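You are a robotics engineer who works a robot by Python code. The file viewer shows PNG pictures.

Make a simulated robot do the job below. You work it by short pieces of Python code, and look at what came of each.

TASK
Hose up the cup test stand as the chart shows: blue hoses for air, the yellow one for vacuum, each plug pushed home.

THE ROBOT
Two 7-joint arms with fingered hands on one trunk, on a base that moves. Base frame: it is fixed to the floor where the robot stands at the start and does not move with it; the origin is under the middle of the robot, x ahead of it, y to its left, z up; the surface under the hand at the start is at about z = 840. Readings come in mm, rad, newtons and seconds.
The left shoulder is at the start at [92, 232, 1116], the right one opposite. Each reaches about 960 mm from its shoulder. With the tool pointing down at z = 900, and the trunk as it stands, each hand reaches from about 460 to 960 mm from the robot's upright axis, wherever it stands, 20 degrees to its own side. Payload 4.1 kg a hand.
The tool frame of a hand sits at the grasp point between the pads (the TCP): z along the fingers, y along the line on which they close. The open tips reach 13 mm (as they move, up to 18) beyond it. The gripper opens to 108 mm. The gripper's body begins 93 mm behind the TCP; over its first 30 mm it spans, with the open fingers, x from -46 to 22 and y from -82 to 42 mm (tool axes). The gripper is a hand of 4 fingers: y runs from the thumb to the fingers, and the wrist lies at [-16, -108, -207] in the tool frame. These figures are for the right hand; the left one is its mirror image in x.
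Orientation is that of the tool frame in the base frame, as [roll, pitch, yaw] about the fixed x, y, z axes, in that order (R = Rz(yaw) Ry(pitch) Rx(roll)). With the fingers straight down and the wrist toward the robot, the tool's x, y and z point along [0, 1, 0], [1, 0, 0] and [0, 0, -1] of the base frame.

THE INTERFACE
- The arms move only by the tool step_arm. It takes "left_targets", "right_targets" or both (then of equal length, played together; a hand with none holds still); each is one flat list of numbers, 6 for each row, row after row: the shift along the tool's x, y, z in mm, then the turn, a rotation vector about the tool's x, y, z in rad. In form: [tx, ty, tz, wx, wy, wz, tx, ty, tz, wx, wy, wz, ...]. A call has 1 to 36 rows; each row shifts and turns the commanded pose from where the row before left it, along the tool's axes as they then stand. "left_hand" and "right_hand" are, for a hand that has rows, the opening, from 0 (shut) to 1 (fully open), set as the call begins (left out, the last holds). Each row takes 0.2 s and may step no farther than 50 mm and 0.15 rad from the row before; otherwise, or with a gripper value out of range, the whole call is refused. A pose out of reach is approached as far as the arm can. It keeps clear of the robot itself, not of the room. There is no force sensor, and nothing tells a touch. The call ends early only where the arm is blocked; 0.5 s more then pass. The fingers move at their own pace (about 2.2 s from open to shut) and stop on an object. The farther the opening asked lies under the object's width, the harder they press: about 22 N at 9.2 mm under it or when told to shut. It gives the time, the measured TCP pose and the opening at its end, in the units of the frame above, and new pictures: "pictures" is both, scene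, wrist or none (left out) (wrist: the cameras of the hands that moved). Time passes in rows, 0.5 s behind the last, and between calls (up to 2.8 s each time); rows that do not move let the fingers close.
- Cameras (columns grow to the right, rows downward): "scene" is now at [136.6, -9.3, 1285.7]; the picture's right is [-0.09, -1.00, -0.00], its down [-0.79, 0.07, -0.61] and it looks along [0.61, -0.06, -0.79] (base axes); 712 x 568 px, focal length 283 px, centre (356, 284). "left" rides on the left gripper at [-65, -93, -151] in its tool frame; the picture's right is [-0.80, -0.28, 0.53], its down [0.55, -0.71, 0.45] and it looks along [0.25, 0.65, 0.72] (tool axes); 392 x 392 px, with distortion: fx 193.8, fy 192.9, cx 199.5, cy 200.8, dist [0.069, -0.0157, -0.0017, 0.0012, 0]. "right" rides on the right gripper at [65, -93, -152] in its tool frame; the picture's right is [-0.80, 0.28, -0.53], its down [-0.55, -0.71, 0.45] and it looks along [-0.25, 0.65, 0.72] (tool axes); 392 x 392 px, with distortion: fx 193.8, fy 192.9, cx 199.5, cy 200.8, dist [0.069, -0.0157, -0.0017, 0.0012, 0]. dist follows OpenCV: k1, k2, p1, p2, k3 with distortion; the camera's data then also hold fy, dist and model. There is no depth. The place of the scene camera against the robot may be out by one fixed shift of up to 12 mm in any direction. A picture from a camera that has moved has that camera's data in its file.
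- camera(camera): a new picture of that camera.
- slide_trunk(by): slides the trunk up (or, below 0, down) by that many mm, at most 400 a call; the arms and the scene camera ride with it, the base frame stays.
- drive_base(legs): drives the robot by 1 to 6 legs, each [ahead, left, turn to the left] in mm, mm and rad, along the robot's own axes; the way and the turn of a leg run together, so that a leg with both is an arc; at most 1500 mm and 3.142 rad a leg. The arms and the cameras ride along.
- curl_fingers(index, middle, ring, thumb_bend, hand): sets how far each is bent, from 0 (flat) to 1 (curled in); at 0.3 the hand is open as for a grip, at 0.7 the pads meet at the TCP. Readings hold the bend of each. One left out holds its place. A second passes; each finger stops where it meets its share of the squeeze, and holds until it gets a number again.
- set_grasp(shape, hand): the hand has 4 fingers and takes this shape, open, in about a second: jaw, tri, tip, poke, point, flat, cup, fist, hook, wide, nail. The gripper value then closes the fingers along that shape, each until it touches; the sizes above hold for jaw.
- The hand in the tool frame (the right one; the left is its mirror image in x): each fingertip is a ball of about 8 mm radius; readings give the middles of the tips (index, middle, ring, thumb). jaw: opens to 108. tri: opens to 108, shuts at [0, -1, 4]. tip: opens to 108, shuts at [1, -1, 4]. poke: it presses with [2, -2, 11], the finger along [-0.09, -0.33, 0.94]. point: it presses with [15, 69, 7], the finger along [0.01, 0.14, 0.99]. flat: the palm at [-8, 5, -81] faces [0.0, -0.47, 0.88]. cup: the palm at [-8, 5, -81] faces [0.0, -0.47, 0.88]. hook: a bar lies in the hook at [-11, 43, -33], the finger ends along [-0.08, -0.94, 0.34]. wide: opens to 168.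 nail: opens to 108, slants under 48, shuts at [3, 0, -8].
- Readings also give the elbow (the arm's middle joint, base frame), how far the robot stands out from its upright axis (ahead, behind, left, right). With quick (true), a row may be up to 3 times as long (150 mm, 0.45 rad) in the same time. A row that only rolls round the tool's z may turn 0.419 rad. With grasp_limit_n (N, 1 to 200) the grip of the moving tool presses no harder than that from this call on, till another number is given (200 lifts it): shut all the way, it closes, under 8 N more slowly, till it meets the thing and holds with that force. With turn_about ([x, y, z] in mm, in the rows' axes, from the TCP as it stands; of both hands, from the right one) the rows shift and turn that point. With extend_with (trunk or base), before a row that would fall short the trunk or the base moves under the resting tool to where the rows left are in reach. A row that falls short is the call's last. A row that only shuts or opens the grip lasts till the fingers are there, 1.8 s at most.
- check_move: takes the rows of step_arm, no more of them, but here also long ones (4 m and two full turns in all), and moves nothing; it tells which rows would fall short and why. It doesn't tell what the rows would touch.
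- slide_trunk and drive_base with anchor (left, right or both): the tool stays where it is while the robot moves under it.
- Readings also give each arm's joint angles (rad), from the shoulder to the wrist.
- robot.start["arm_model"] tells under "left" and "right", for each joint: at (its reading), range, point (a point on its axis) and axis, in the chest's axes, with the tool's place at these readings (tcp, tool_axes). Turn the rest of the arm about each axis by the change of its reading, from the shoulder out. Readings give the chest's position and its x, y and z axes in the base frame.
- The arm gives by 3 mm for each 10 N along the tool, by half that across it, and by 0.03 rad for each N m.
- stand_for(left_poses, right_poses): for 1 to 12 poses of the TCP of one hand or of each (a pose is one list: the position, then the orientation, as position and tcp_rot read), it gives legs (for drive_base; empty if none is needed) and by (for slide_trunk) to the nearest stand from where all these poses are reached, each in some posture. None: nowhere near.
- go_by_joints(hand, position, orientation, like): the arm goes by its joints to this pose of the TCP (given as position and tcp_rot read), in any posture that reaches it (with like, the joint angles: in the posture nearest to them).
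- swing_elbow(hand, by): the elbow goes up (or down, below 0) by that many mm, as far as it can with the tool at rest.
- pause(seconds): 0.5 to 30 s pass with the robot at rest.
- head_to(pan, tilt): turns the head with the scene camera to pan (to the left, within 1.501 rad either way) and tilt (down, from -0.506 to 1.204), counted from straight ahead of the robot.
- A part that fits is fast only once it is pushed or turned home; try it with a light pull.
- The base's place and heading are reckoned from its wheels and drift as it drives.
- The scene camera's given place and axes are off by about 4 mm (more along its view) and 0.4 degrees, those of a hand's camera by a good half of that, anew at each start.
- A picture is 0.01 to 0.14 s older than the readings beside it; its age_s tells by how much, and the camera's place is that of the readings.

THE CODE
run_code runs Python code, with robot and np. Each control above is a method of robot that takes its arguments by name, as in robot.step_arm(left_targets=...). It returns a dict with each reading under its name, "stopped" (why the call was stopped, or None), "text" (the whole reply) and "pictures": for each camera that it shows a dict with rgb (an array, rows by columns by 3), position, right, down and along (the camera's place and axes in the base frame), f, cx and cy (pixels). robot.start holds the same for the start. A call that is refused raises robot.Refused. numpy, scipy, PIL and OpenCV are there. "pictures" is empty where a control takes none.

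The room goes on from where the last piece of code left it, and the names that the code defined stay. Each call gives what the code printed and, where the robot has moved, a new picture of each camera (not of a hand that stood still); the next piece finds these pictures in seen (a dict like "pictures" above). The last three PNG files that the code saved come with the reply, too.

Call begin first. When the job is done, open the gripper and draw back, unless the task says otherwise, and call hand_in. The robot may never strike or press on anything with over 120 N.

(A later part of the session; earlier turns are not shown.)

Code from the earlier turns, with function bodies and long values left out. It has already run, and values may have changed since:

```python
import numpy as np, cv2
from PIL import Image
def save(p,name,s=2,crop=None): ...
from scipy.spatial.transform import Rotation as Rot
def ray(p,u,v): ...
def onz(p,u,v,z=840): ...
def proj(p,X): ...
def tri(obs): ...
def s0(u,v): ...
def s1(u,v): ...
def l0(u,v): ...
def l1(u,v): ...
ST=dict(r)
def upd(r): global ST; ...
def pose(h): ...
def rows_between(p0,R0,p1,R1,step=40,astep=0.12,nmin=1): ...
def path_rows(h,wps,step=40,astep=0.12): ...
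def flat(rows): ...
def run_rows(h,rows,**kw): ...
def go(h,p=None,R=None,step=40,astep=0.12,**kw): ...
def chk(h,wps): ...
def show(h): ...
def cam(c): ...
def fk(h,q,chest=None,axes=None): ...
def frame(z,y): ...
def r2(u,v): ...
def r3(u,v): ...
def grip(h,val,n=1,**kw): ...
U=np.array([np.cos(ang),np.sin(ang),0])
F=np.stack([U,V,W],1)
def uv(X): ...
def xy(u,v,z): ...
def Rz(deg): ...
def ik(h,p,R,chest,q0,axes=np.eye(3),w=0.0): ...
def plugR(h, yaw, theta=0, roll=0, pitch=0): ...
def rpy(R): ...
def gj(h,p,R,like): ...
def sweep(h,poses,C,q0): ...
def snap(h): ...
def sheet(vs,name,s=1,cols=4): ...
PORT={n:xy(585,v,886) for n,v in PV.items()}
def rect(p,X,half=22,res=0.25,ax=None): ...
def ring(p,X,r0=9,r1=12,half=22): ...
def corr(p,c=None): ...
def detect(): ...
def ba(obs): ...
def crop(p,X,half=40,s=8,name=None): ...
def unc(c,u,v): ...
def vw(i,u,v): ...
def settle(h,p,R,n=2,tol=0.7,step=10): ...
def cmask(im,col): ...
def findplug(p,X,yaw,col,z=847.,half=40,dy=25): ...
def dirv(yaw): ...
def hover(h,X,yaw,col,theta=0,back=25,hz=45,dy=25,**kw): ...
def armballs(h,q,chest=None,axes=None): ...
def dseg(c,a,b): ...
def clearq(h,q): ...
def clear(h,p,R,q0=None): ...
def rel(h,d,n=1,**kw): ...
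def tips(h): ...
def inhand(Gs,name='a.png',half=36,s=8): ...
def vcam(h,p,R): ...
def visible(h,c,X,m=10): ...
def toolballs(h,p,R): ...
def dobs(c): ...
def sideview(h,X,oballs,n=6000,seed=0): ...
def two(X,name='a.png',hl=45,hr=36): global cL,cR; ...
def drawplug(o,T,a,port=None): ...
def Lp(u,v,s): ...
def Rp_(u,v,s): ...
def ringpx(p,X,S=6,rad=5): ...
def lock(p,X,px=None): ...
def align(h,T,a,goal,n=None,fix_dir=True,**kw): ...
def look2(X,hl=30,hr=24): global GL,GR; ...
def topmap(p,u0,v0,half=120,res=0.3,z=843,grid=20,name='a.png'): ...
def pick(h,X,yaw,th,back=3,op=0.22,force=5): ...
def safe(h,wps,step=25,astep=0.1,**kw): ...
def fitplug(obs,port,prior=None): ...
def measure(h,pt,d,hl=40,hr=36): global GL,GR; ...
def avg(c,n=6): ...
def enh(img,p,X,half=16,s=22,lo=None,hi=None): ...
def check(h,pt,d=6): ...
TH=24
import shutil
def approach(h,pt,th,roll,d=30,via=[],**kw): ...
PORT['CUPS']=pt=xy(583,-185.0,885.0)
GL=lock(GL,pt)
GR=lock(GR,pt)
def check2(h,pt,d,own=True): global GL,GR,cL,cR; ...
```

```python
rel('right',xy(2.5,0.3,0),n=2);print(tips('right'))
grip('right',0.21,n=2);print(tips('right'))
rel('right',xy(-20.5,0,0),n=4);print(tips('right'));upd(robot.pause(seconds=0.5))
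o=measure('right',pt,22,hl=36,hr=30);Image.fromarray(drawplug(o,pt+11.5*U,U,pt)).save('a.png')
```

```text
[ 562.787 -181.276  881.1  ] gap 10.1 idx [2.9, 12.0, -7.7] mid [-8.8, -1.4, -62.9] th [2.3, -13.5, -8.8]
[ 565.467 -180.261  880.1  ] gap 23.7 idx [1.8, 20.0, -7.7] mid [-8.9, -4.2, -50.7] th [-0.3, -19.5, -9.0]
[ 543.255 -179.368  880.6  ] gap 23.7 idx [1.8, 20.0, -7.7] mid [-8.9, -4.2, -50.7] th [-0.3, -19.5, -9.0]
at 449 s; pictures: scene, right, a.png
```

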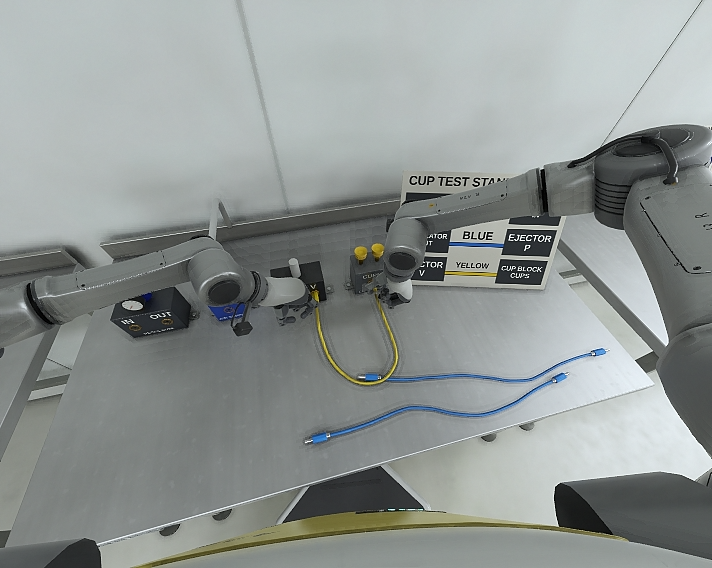

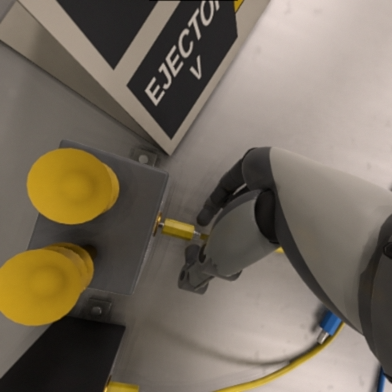

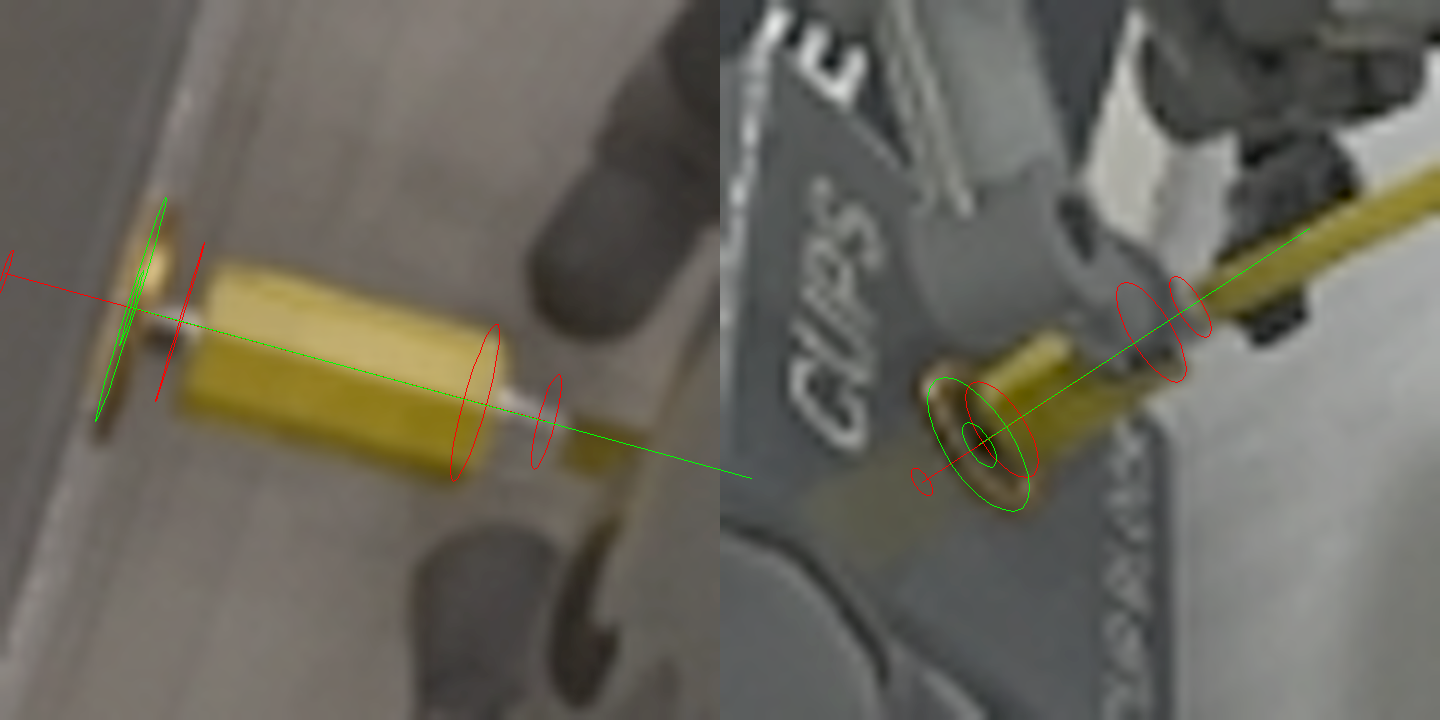

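```python
def pushhome(h,pt,steps=(3.5,3.5,3.5,2.5)):
    ims=[];grip(h,0.0,n=4,grasp_limit_n=20);print(tips(h));ims.append(look2(pt-22*U,hl=30,hr=24));u0=uv(pose(h)[0])[0];c=0
    for s in steps:
        rel(h,xy(s,0,0),n=2);c+=s;print('cmd',c,'moved',round(uv(pose(h)[0])[0]-u0,1),tips(h));ims.append(look2(pt-22*U,hl=30,hr=24))
    sheet(ims,'a.png',1,len(ims))
rel('right',xy(-1,0,0));pushhome('right',pt)
```

```text
[ 542.409 -178.939  879.7  ] gap 1.6 idx [4.7, 7.1, -7.3] mid [-9.0, -4.3, -59.0] th [2.0, -10.2, -8.8]
cmd 3.5 moved -1.1 [ 541.302 -179.582  880.6  ] gap 2.0 idx [2.8, 6.4, -8.7] mid [-8.5, -2.9, -62.8] th [2.0, -10.2, -8.8]
cmd 7.0 moved 1.5 [ 543.888 -179.867  880.3  ] gap 2.0 idx [2.8, 6.4, -8.7] mid [-8.5, -2.9, -62.8] th [2.0, -10.2, -8.8]
cmd 10.5 moved 5.6 [ 547.973 -180.276  880.7  ] gap 2.0 idx [2.8, 6.4, -8.7] mid [-8.5, -2.9, -62.8] th [2.0, -10.2, -8.8]
cmd 13.0 moved 5.7 [ 548.086 -180.192  880.5  ] gap 2.0 idx [2.8, 6.4, -8.7] mid [-8.5, -2.9, -62.8] th [2.0, -10.2, -8.8]
at 455 s; pictures: scene, right, a.png
```

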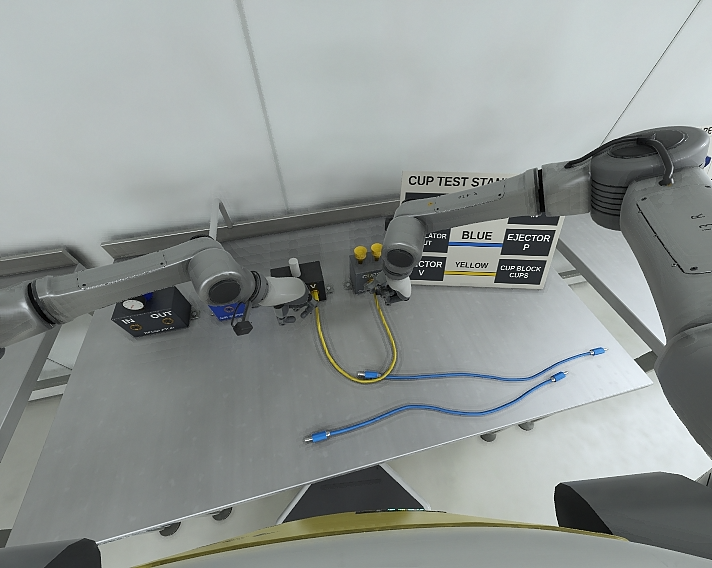

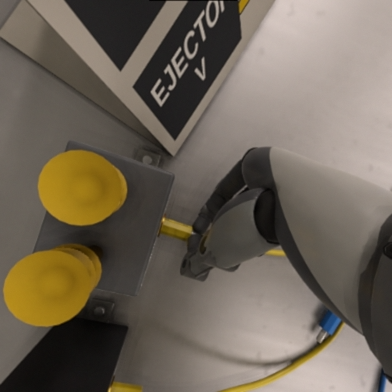

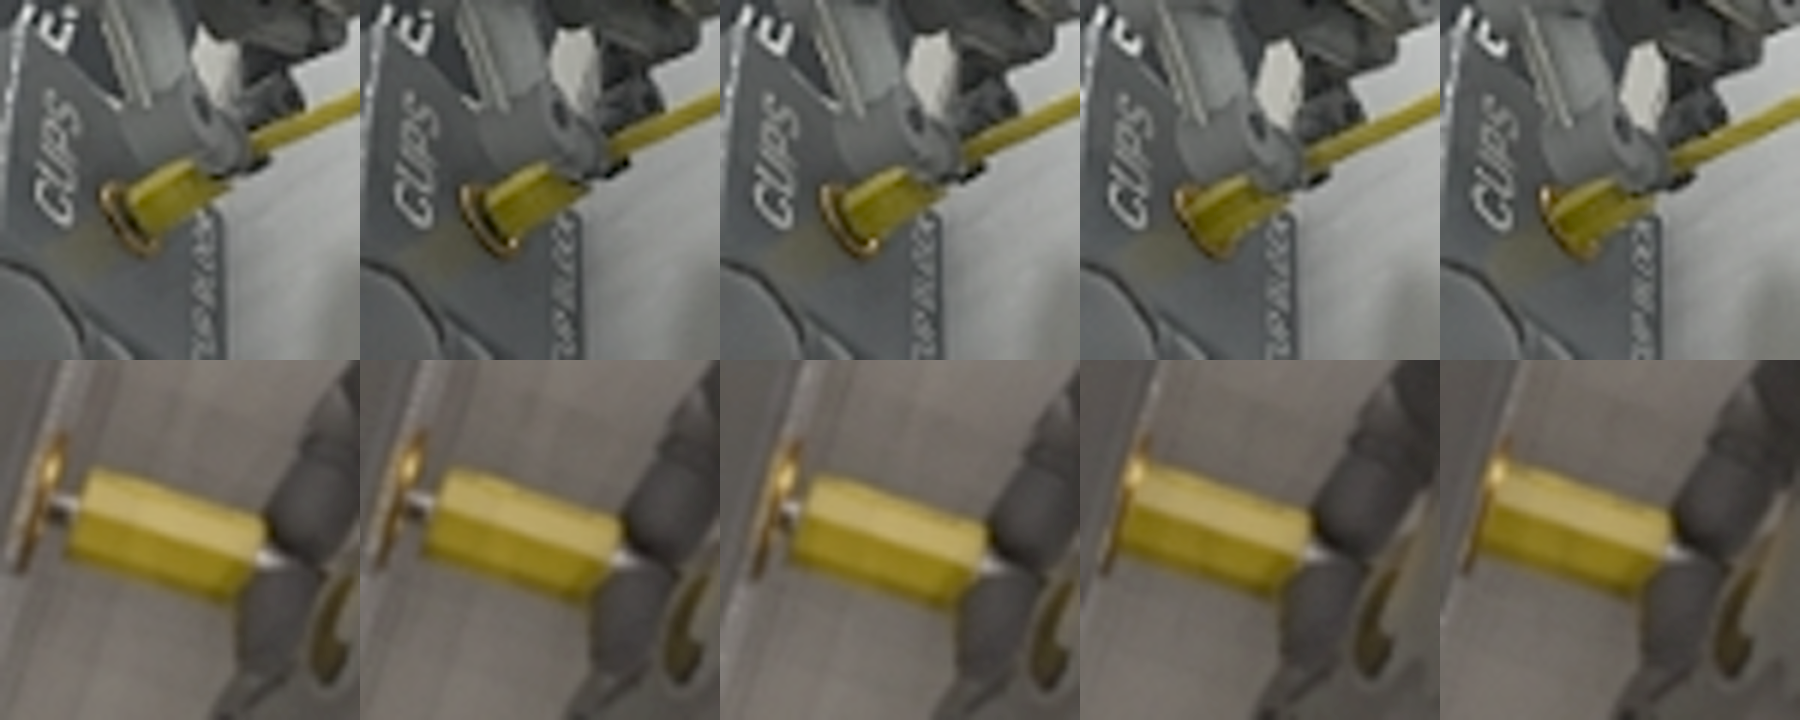

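```python
def pulltest(h,pt,lag):
    rel(h,xy(-lag,0,0),n=3);grip(h,0.0,n=3,grasp_limit_n=4);print(tips(h))
    rel(h,xy(-6,0,0),n=4);print(tips(h));grip(h,0.25,n=2)
    rel(h,xy(-12,0,0),n=2);upd(robot.pause(seconds=0.5));print(tips(h))
    o=measure(h,pt,22,hl=36,hr=30);Image.fromarray(drawplug(o,pt+17*U,U,pt)).save('a.png')
pulltest('right',pt,7)
```

```text
[ 546.434 -179.742  880.8  ] gap 1.4 idx [2.7, 8.4, -6.8] mid [-8.5, -2.9, -62.8] th [1.6, -11.4, -9.5]
[ 544.778 -180.     881.   ] gap 1.3 idx [2.7, 8.4, -6.8] mid [-8.9, -3.1, -57.7] th [1.9, -11.1, -8.3]
[ 531.758 -179.167  880.5  ] gap 27.4 idx [1.8, 20.9, -7.8] mid [-9.8, -4.2, -51.0] th [0.0, -21.3, -9.7]
at 461 s; pictures: scene, right, a.png
```

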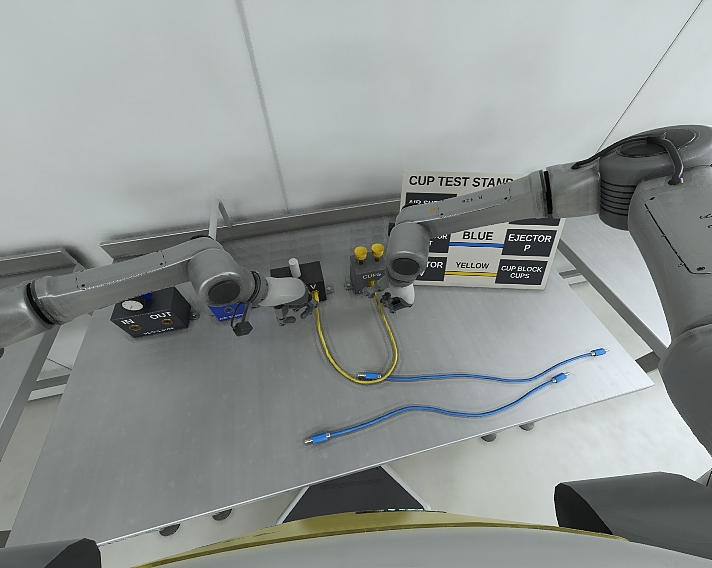

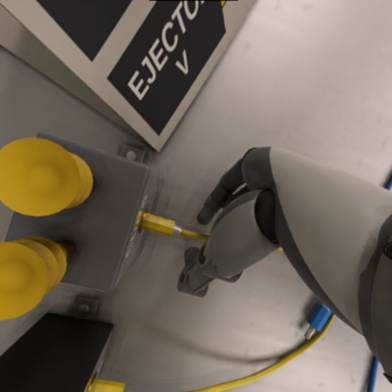

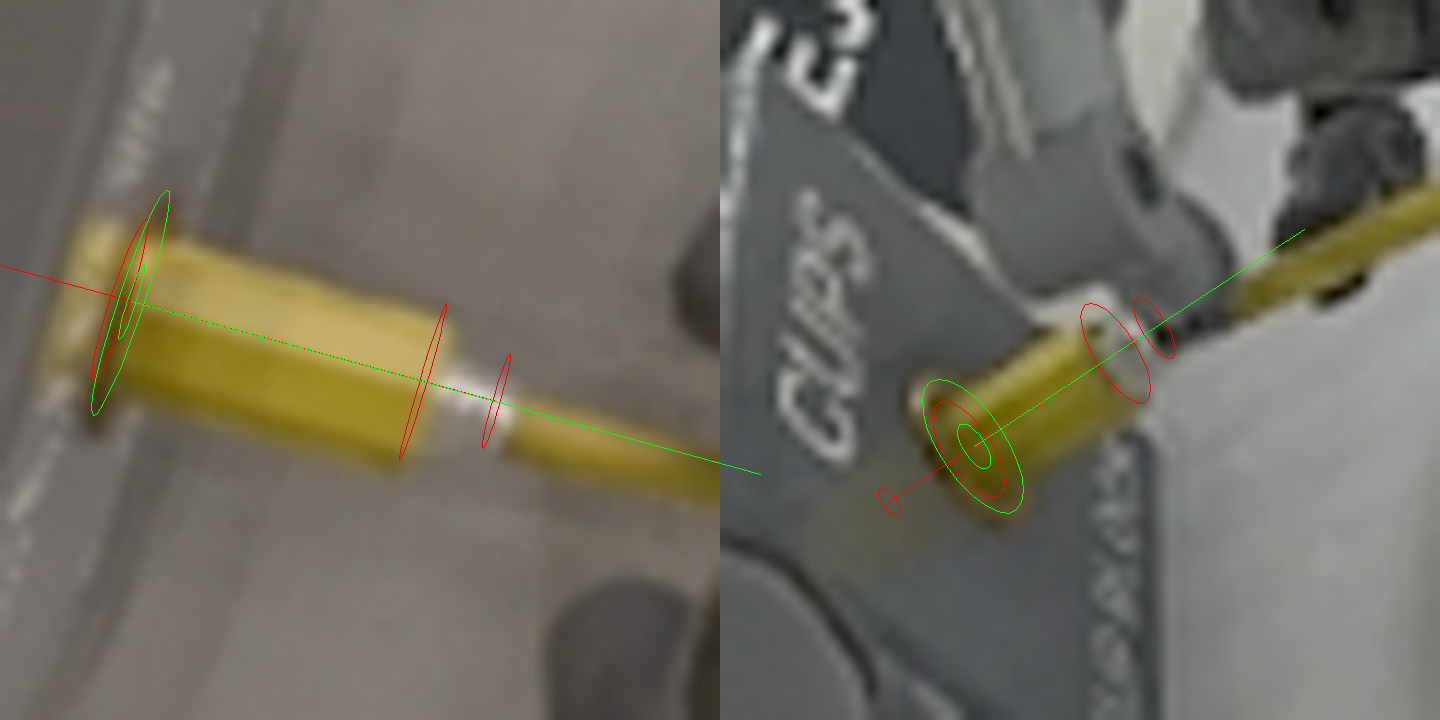

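```python
p,R=pose('right');go('right',p-50*R[:,2]-15*U,None,step=15,right_hand=0.3)
safe('right',[(xy(430,-330,1000),plugR('right',-40,10,10)),(xy(380,-400,1000),plugR('right',-100,10,0))])
safe('left',[(xy(470,40,960),plugR('left',190,0,0)),(xy(350,60,950),plugR('left',130,10,0))],left_hand=0.25)
S8=cam('scene');save(S8,'b.png',3,(230,260,630,470))
Xb,yb_,im=findplug(S8,onz(S8,320,438,847),105,'b');print(uv(Xb),yb_)
print(chk('left',[(Xb-30*dirv(yb_)+[0,0,45],plugR('left',yb_,TH,0)),(Xb+[0,0,-7],plugR('left',yb_,TH,0)),(xy(290,300,890),plugR('left',85,TH,0)),(xy(400,340,890),plugR('left',35,TH,10)),(xy(520,330,880),plugR('left',8.5,18,40))]))
```

```text
right [ 428.441 -329.244 1001.5  ] [ 1.56  1.01 -1.82  1.94 -1.55  1.55  0.39] gap 33.2 [(193, 'palm', 'cups'), (203, 'flange', 'cups')]
right [ 380.536 -402.164  999.6  ] [ 1.41  1.21 -1.83  1.69 -1.09  1.55  0.82] gap 33.2 [(132, 'fore', 'chart'), (163, 'fore', 'chart')]
left [467.858  41.401 958.5  ] [ 0.86  1.06 -1.12  1.98 -1.65  0.81  2.69] gap 25.1 [(113, 'fore', 'pipe2'), (113, 'palm', 'sil')]
left [350.65   59.524 949.9  ] [ 0.95  0.85 -1.28  1.92 -1.32  1.34  1.87] gap 25.1 [(121, 'fore', 'pipe2'), (123, 'fore', 'pipe2')]
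[254.587  20.438 847.   ] 97.0
every row is in reach
left fingertips at the last pose, as now bent (base frame): [[461.0, 424.0, 870.0], [437.0, 426.0, 915.0], [417.0, 422.0, 921.0], [464.0, 392.0, 899.0]]
at 471 s; pictures: scene, right, left, b.png
```

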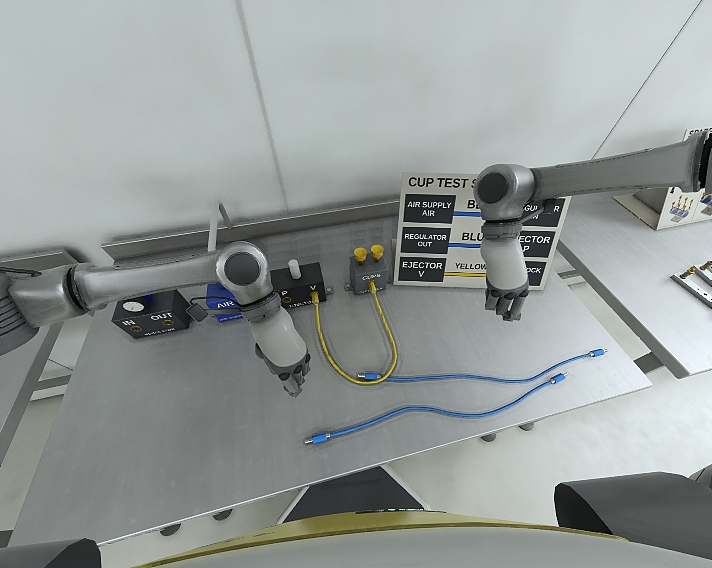

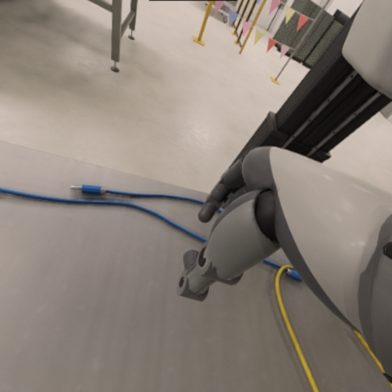

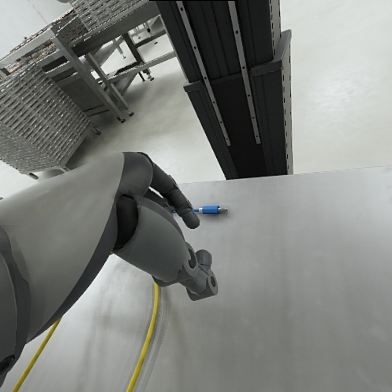

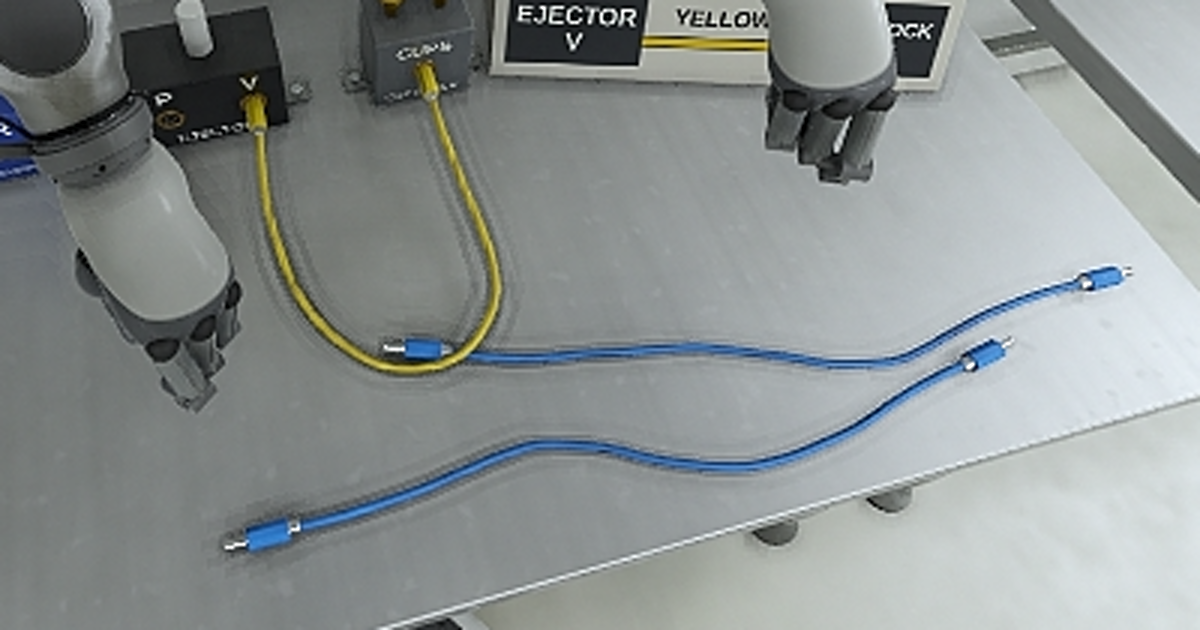

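```python
Xb,yb_=hover('left',Xb,102,'b',theta=TH,back=30,dy=15);shutil.copy('a.png','b.png');print(clearq('left',ST['left_joint angles']))
assert np.linalg.norm(Xb-xy(254,18,847))<15
pick('left',Xb,yb_,TH)
```

```text
plug [255.294  15.024 847.   ] 100.0
[(94, 'palm', 'table'), (114, 'palm', 'table'), (134, 'fore', 'cups')]
[255.331  13.641 846.   ] [254.925  14.378 840.2  ] gap 25.6 idx [-2.1, 19.4, -8.0] mid [8.8, -3.0, -50.4] th [0.3, -19.3, -8.2]
[253.679  14.159 839.2  ] gap 13.9 idx [-3.3, 12.8, -8.5] mid [9.4, -3.8, -60.5] th [-1.3, -12.6, -10.0]
[255.731  14.358 861.5  ] gap 12.7 idx [-1.9, 13.1, -8.3] mid [8.8, -2.6, -58.2] th [-0.1, -14.2, -8.8]
at 482 s; pictures: scene, left, b.png, a.png
```

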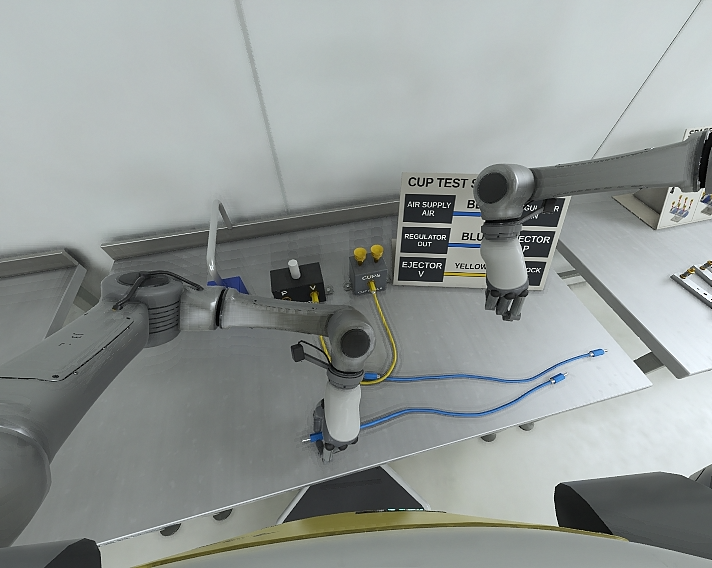

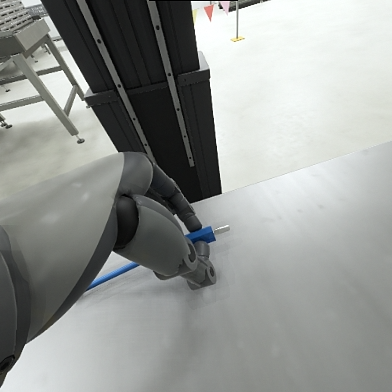

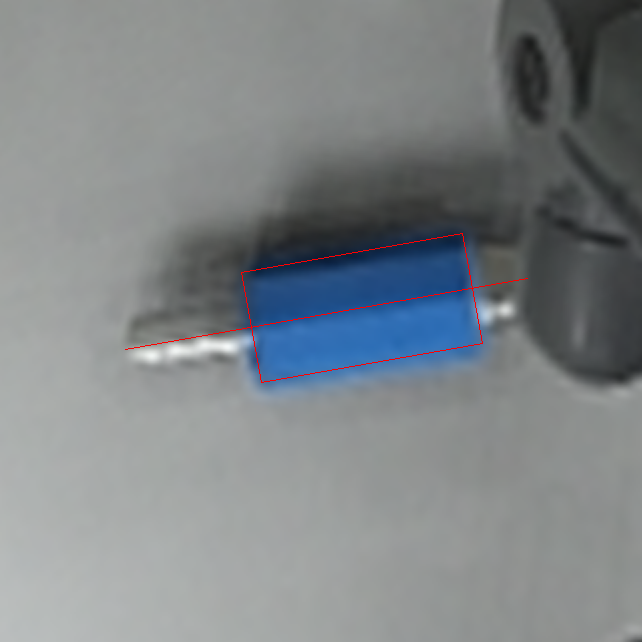

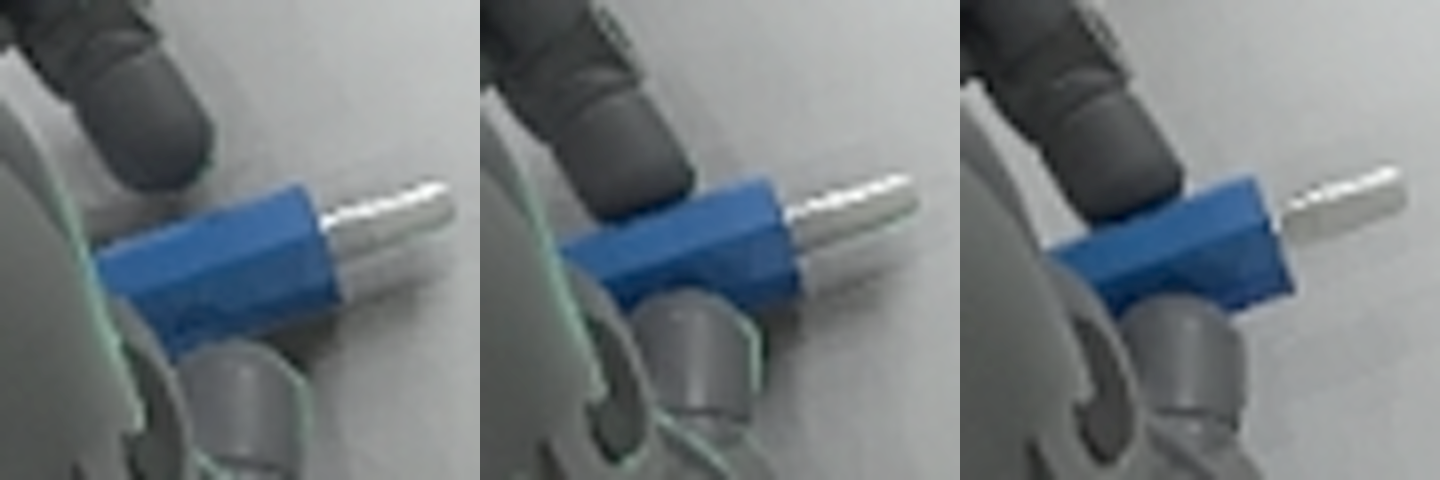

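```python
safe('left',[(xy(290,180,875),plugR('left',92,TH,0)),(xy(380,330,880),plugR('left',60,TH,0)),(xy(470,335,882),plugR('left',25,22,15))],step=15,astep=0.07,left_hand=0.0,grasp_limit_n=9)
inhand([corr(snap('left'))])
```

```text
left [288.594 180.122 875.8  ] [ 0.99  0.78 -1.66  1.97 -1.53  1.57  1.58] gap 9.8 [(78, 'palm', 'table'), (98, 'palm', 'table')]
left [379.906 330.375 878.8  ] [ 1.1   1.08 -1.82  2.03 -1.86  1.67  0.92] gap 10.5 [(81, 'palm', 'table'), (100, 'palm', 'table')]
left [470.253 333.455 882.1  ] [ 1.2   1.28 -1.88  2.15 -2.27  1.36  0.41] gap 10.0 [(78, 'palm', 'table'), (110, 'palm', 'table')]
at 491 s; pictures: scene, left, a.png
```

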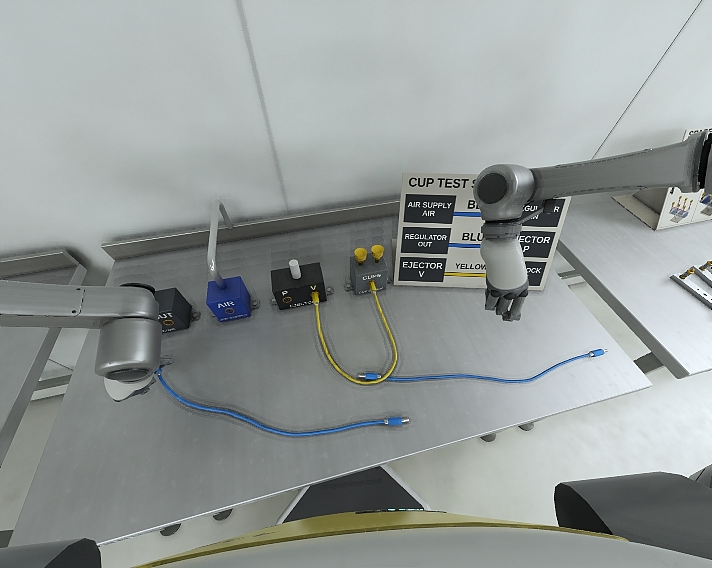

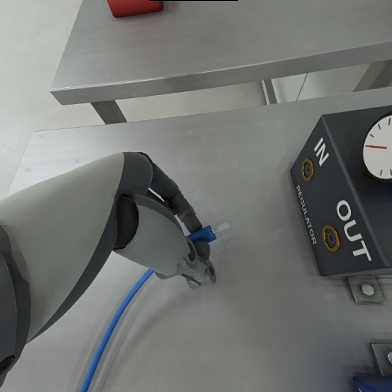

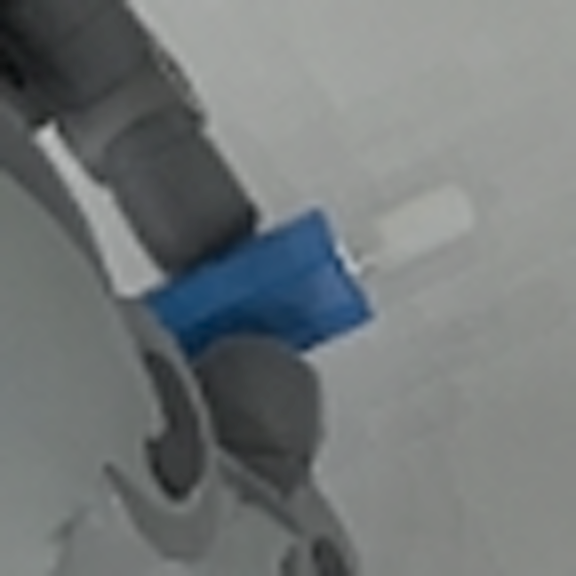

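```python
pt=PORT['OUT']
def sidepose(pt,dv,u=525,z=885,yaw=170,th=-2,ro=-10):
    p=xy(u,uv(pt)[1]-dv,z);R=plugR('right',yaw,th,ro);c=vcam('right',p,R)
    print('cam rel',uv(pt-c['position']),'px',proj(c,pt)[0],visible('right',c,pt,8),visible('right',c,pt-50*U,8),clear('right',p,R,[1.2,0.5,-1.7,1.6,-0.85,0.2,1.9]));return p,R
for dv,yaw,ro in((174,173,-15),(150,165,-10),(135,160,-10),(150,170,0),(120,160,0)):
    prs,Rrs=sidepose(pt,dv,yaw=yaw,ro=ro)
```

```text
cam rel [ 161.566  279.107 -120.67 ] px [216.171 165.834] False True ([(37, 'palm', 'air'), (55, 'palm', 'ej'), (56, 'palm', 'pipe1')], np.float64(0.0), np.float64(0.61))
cam rel [ 170.819  229.802 -131.416] px [213.491 159.609] True True ([(36, 'palm', 'air'), (46, 'palm', 'pipe1'), (56, 'palm', 'pipe2')], np.float64(0.0), np.float64(0.46))
cam rel [ 177.351  204.796 -131.416] px [208.866 161.137] True True ([(36, 'palm', 'air'), (46, 'palm', 'pipe1'), (56, 'palm', 'pipe2')], np.float64(0.0), np.float64(0.5))
cam rel [ 155.643  215.899 -149.839] px [232.365 153.631] False True ([(31, 'palm', 'air'), (40, 'palm', 'pipe1'), (51, 'palm', 'pipe2')], np.float64(0.0), np.float64(0.33))
cam rel [ 165.626  168.202 -149.839] px [221.698 158.255] True True ([(30, 'palm', 'air'), (44, 'palm', 'pipe1'), (54, 'palm', 'pipe2')], np.float64(0.0), np.float64(0.36))
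at 491 s; pictures: none, as the robot has not moved
```

```python
prs,Rrs=sidepose(pt,150,u=530,yaw=160,ro=-10)
wr=[(xy(380,-250,1000),plugR('right',200,0,0)),(xy(440,60,960),plugR('right',170,0,0)),(xy(480,170,900),Rrs),(prs,Rrs)]
t=chk('right',wr);print(t)
if t.startswith('every') and safe('right',wr,right_hand=0.05):
    o=approach('left',pt,16,40)
```

```text
cam rel [ 172.351  219.796 -131.416] px [204.124 153.185] True True ([(33, 'palm', 'air'), (42, 'palm', 'pipe1'), (52, 'palm', 'pipe2')], np.float64(0.0), np.float64(0.54))
every row is in reach
right fingertips at the last pose, as now bent (base frame): [[504.0, 277.0, 898.0], [502.0, 240.0, 936.0], [516.0, 230.0, 945.0], [490.0, 231.0, 891.0]]
right [ 379.515 -249.335 1000.   ] [ 1.33  1.32 -1.79  2.03 -0.92  0.73  1.68] gap 5.2 [(198, 'palm', 'cups'), (205, 'palm', 'cups')]
right [441.187  59.138 960.4  ] [ 1.96  0.31 -2.34  1.89 -0.65 -0.24  2.62] gap 5.2 [(144, 'palm', 'ej'), (145, 'palm', 'sil')]
right [478.885 169.983 898.8  ] [ 1.69  0.11 -2.22  1.69 -0.19 -0.52  2.21] gap 5.2 [(82, 'palm', 'air'), (94, 'palm', 'pipe1')]
right [528.846 180.211 883.6  ] [ 1.61  0.11 -2.17  1.49 -0.21 -0.35  2.15] gap 5.2 [(35, 'palm', 'air'), (43, 'palm', 'pipe1')]
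left [522.696 325.112 878.8  ] [ 1.22  1.5  -1.94  1.92 -1.97  0.61 -0.36] gap 9.7 [(57, 'palm', 'table'), (67, 'palm', 'reg')]
[522.938 325.379 878.6  ] gap 10.0 idx [-2.5, 13.5, -7.3] mid [8.7, -3.6, -59.5] th [-1.6, -13.7, -9.1]
at 503 s; pictures: scene, right, left, a.png
```

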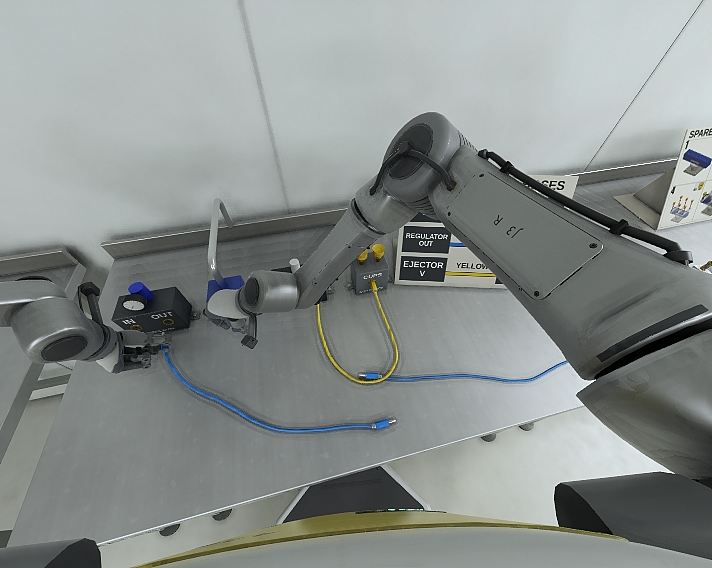

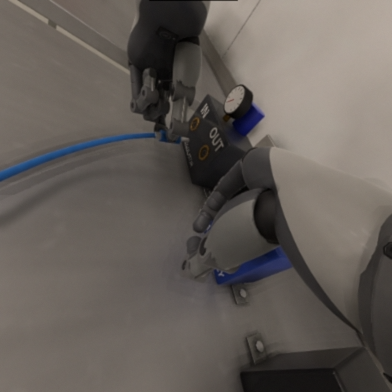

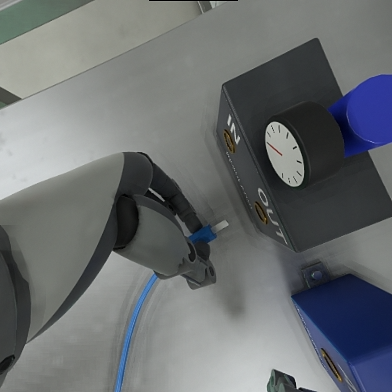

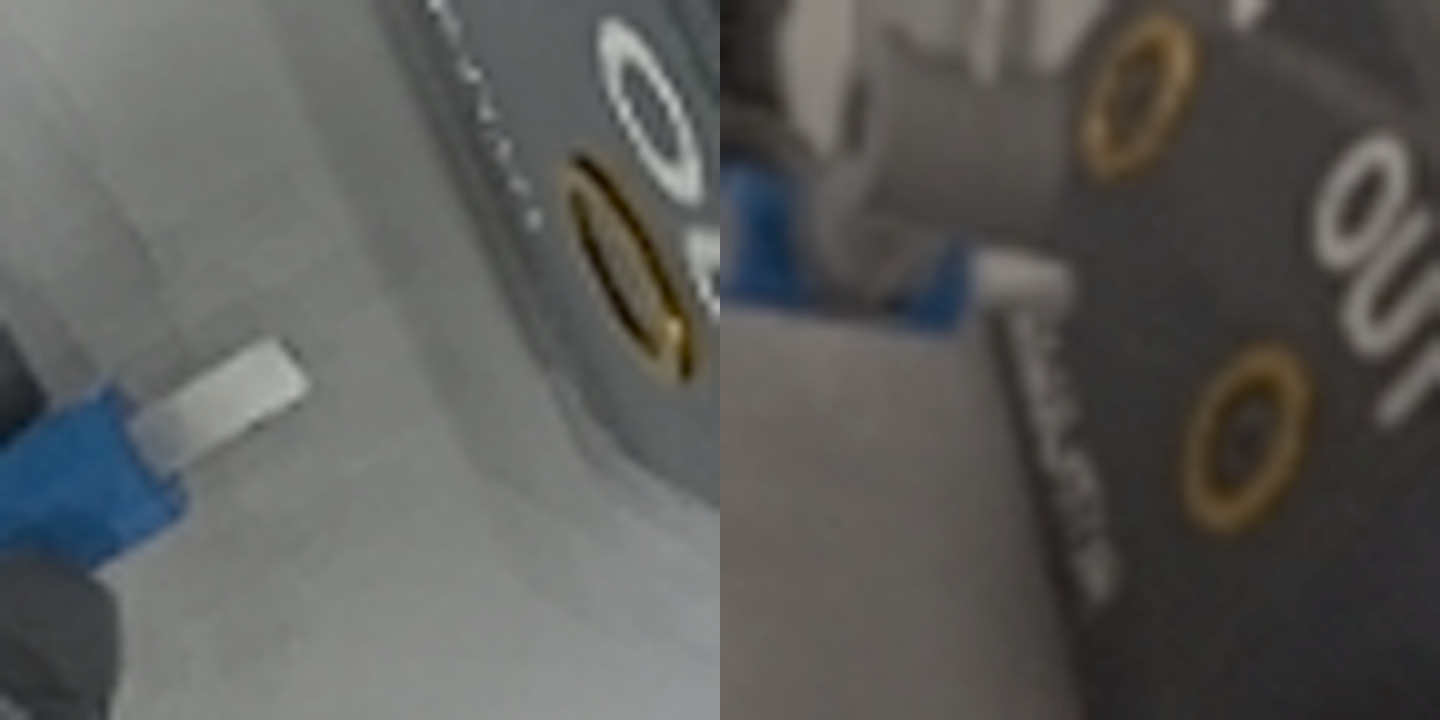

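```python
o=two(pt-42*U,hl=45,hr=40)
```

```text
at 503 s; pictures: a.png
```

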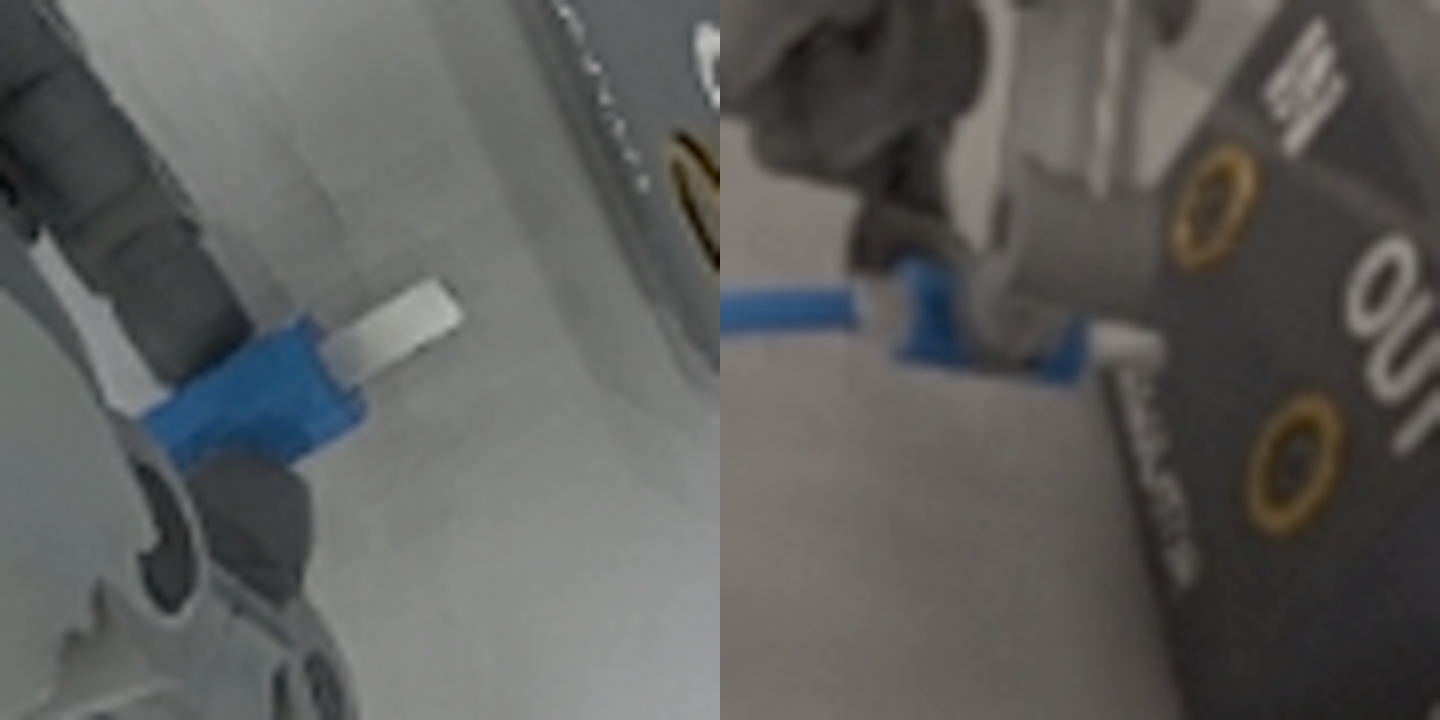

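```python
GL=lock(GL,pt);GR=lock(GR,pt)
T,a=fitplug([Lp(451,298,30),Lp(335,364,14),Rp_(1163,352,30),Rp_(1072,338,14),Rp_(908,312,-14),Rp_(862,307,-21)],pt)
Image.fromarray(drawplug(o,T,a,pt)).save('a.png')
p,R=pose('left');dR=Rot.from_rotvec(np.cross(a,U)/np.linalg.norm(np.cross(a,U))*np.arccos(a@U)).as_matrix()
for d in(25,0,-12):print(clear('left',pt-d*U-dR@(T-p),dR@R))
```

```text
lock shift px [ 2.    -0.167] 0.86
lock shift px [0.167 0.167] 0.89
tip-port [-31.557   5.19    4.862] yaw,pitch [10.068 11.009] ds 1.7 res [-0.  -0.4  0.   0.4  0.1  0.   0.4  0.1 -0.3  0.1 -0.3 -0.2  0.3] in hand [-32.86    0.178  -5.771] [-1.     0.008  0.019]
([(38, 'palm', 'gauge'), (38, 'palm', 'reg'), (42, 'palm', 'gauge')], np.float64(0.0), np.float64(0.6))
([(13, 'palm', 'gauge'), (14, 'palm', 'reg'), (17, 'palm', 'gauge')], np.float64(0.0), np.float64(0.84))
([(1, 'palm', 'gauge'), (2, 'palm', 'reg'), (5, 'palm', 'gauge')], np.float64(0.0), np.float64(0.89))
at 503 s; pictures: a.png
```

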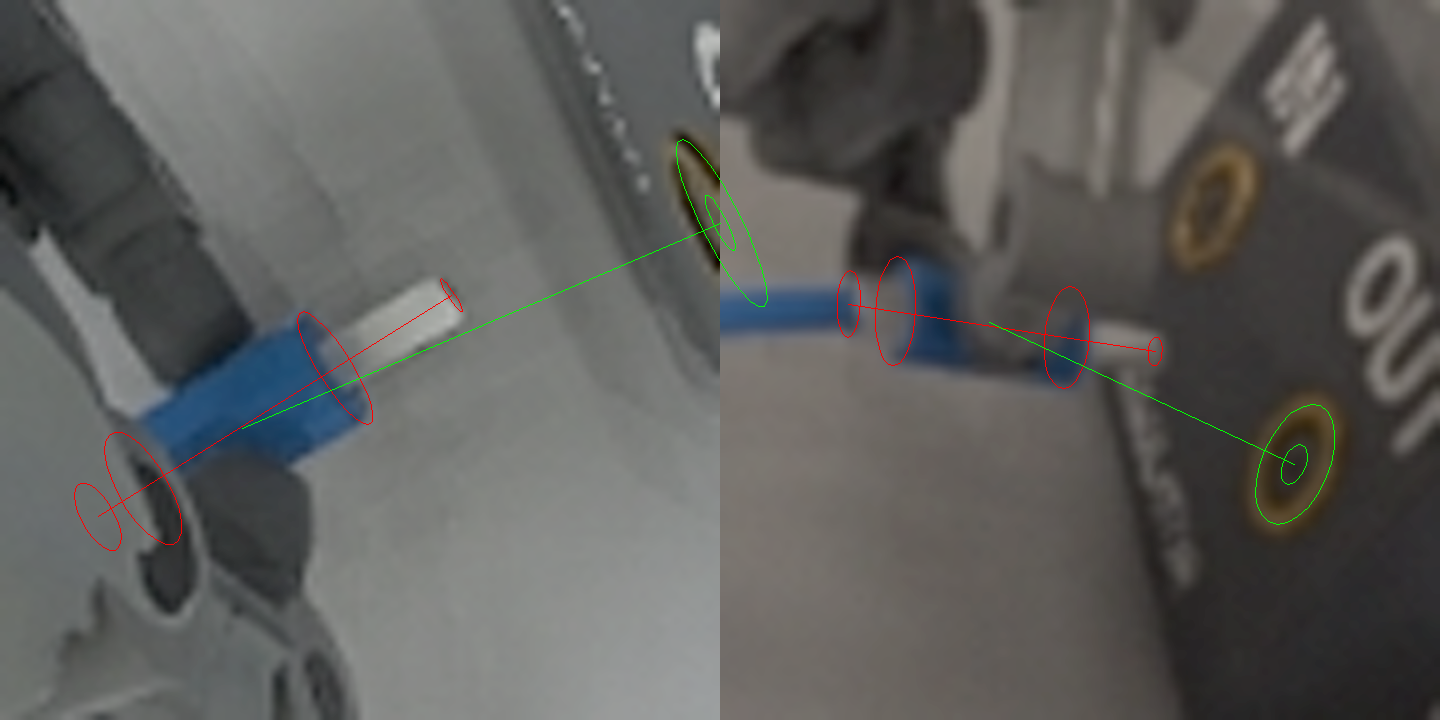

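```python
def align(h,T,a,goal,lean=0.,**kw):
    p,R=pose(h);ax=np.cross(a,U);dR=Rot.from_rotvec(ax/np.linalg.norm(ax)*np.arccos(np.clip(a@U,-1,1))*(1-lean/max(np.degrees(np.arccos(np.clip(a@U,-1,1))),1e-3))).as_matrix()
    return go(h,goal-dR@(T-p),dR@R,step=6,astep=0.04,**kw)
def edge_v(G,v0,u0=597,u1=645,z=925):
    us=np.arange(u0,u1,1.);vs=np.arange(v0-9,v0+9,0.1);A,B=np.meshgrid(vs,us)
    pts=np.stack([B.ravel(),A.ravel(),np.full(A.size,z)],1)@F.T;q=proj(G,pts).astype(np.float32).reshape(len(us),len(vs),2)
    im=cv2.remap(G['rgb'].astype(np.float32),q[...,0],q[...,1],cv2.INTER_CUBIC);pr=im[...,:2].mean((0,2))
    d=np.abs(np.gradient(cv2.GaussianBlur(pr[None],(0,0),4)[0]));k=int(np.argmax(d));w=np.clip(d-0.5*d[k],0,None);w[np.abs(np.arange(len(d))-k)>20]=0
    return float((vs*w).sum()/w.sum())
align('left',T,a,pt-38*U,lean=2);upd(robot.pause(seconds=0.5));print(tips('left'));o=measure('left',pt,34,hl=45,hr=36)
```

```text
[512.633 326.11  878.4  ] gap 9.9 idx [-2.7, 11.4, -7.4] mid [8.7, -3.6, -59.5] th [-1.6, -13.7, -9.1]
at 506 s; pictures: scene, left, a.png
```

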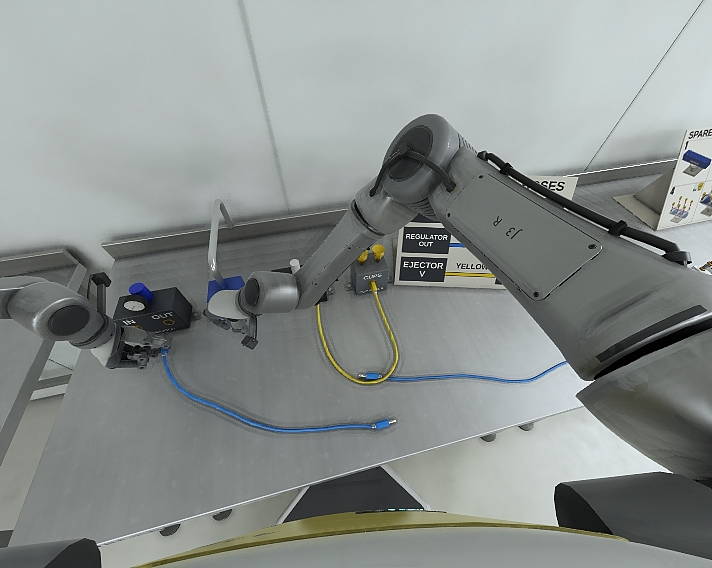

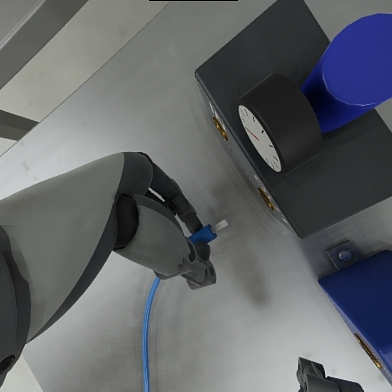

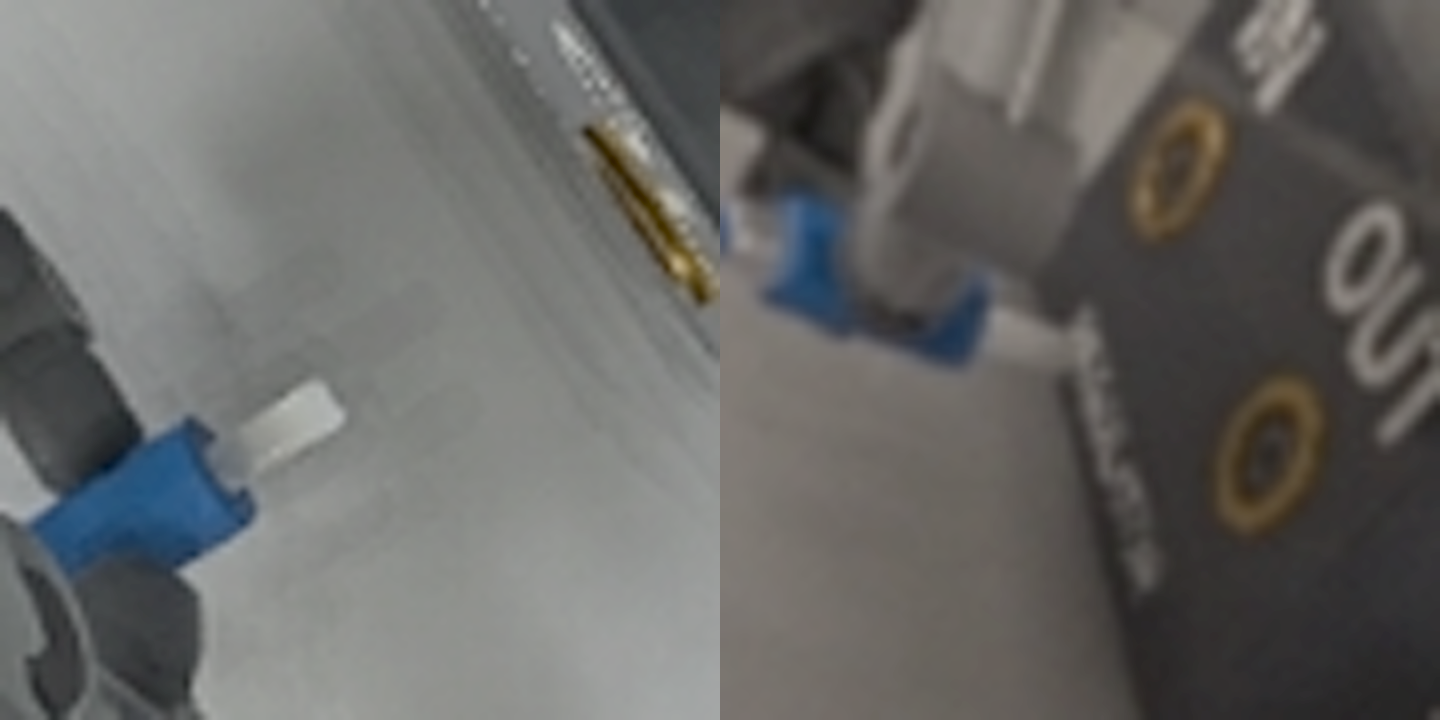

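```python
GL=lock(GL,pt-0.5*U,px=np.array(unc(cL,648,212)));GR=lock(GR,pt)
T,a=fitplug([Lp(335,397,30),Lp(224,468,14),Rp_(1072,356,30),Rp_(975,320,14),Rp_(790,245,-14),Rp_(733,224,-21)],pt)
Image.fromarray(drawplug(o,T,a,pt)).save('a.png')
EV=edge_v(GL,301);print(EV,unc(cL,335,397))
```

```text
lock shift px [1.804 0.732] 1
lock shift px [0.167 0.   ] 0.9
tip-port [-39.29    0.292   0.593] yaw,pitch [2.864 2.212] ds 2.6 res [ 0.2 -0.3 -0.2  0.3  0.1  0.1  0.1 -0.1 -0.4 -0.   0.1  0.   0.4] in hand [-32.98   -1.208  -6.008] [-1.     0.023 -0.005]
299.8622517897209 (226.4375, 221.1875)
at 506 s; pictures: a.png
```

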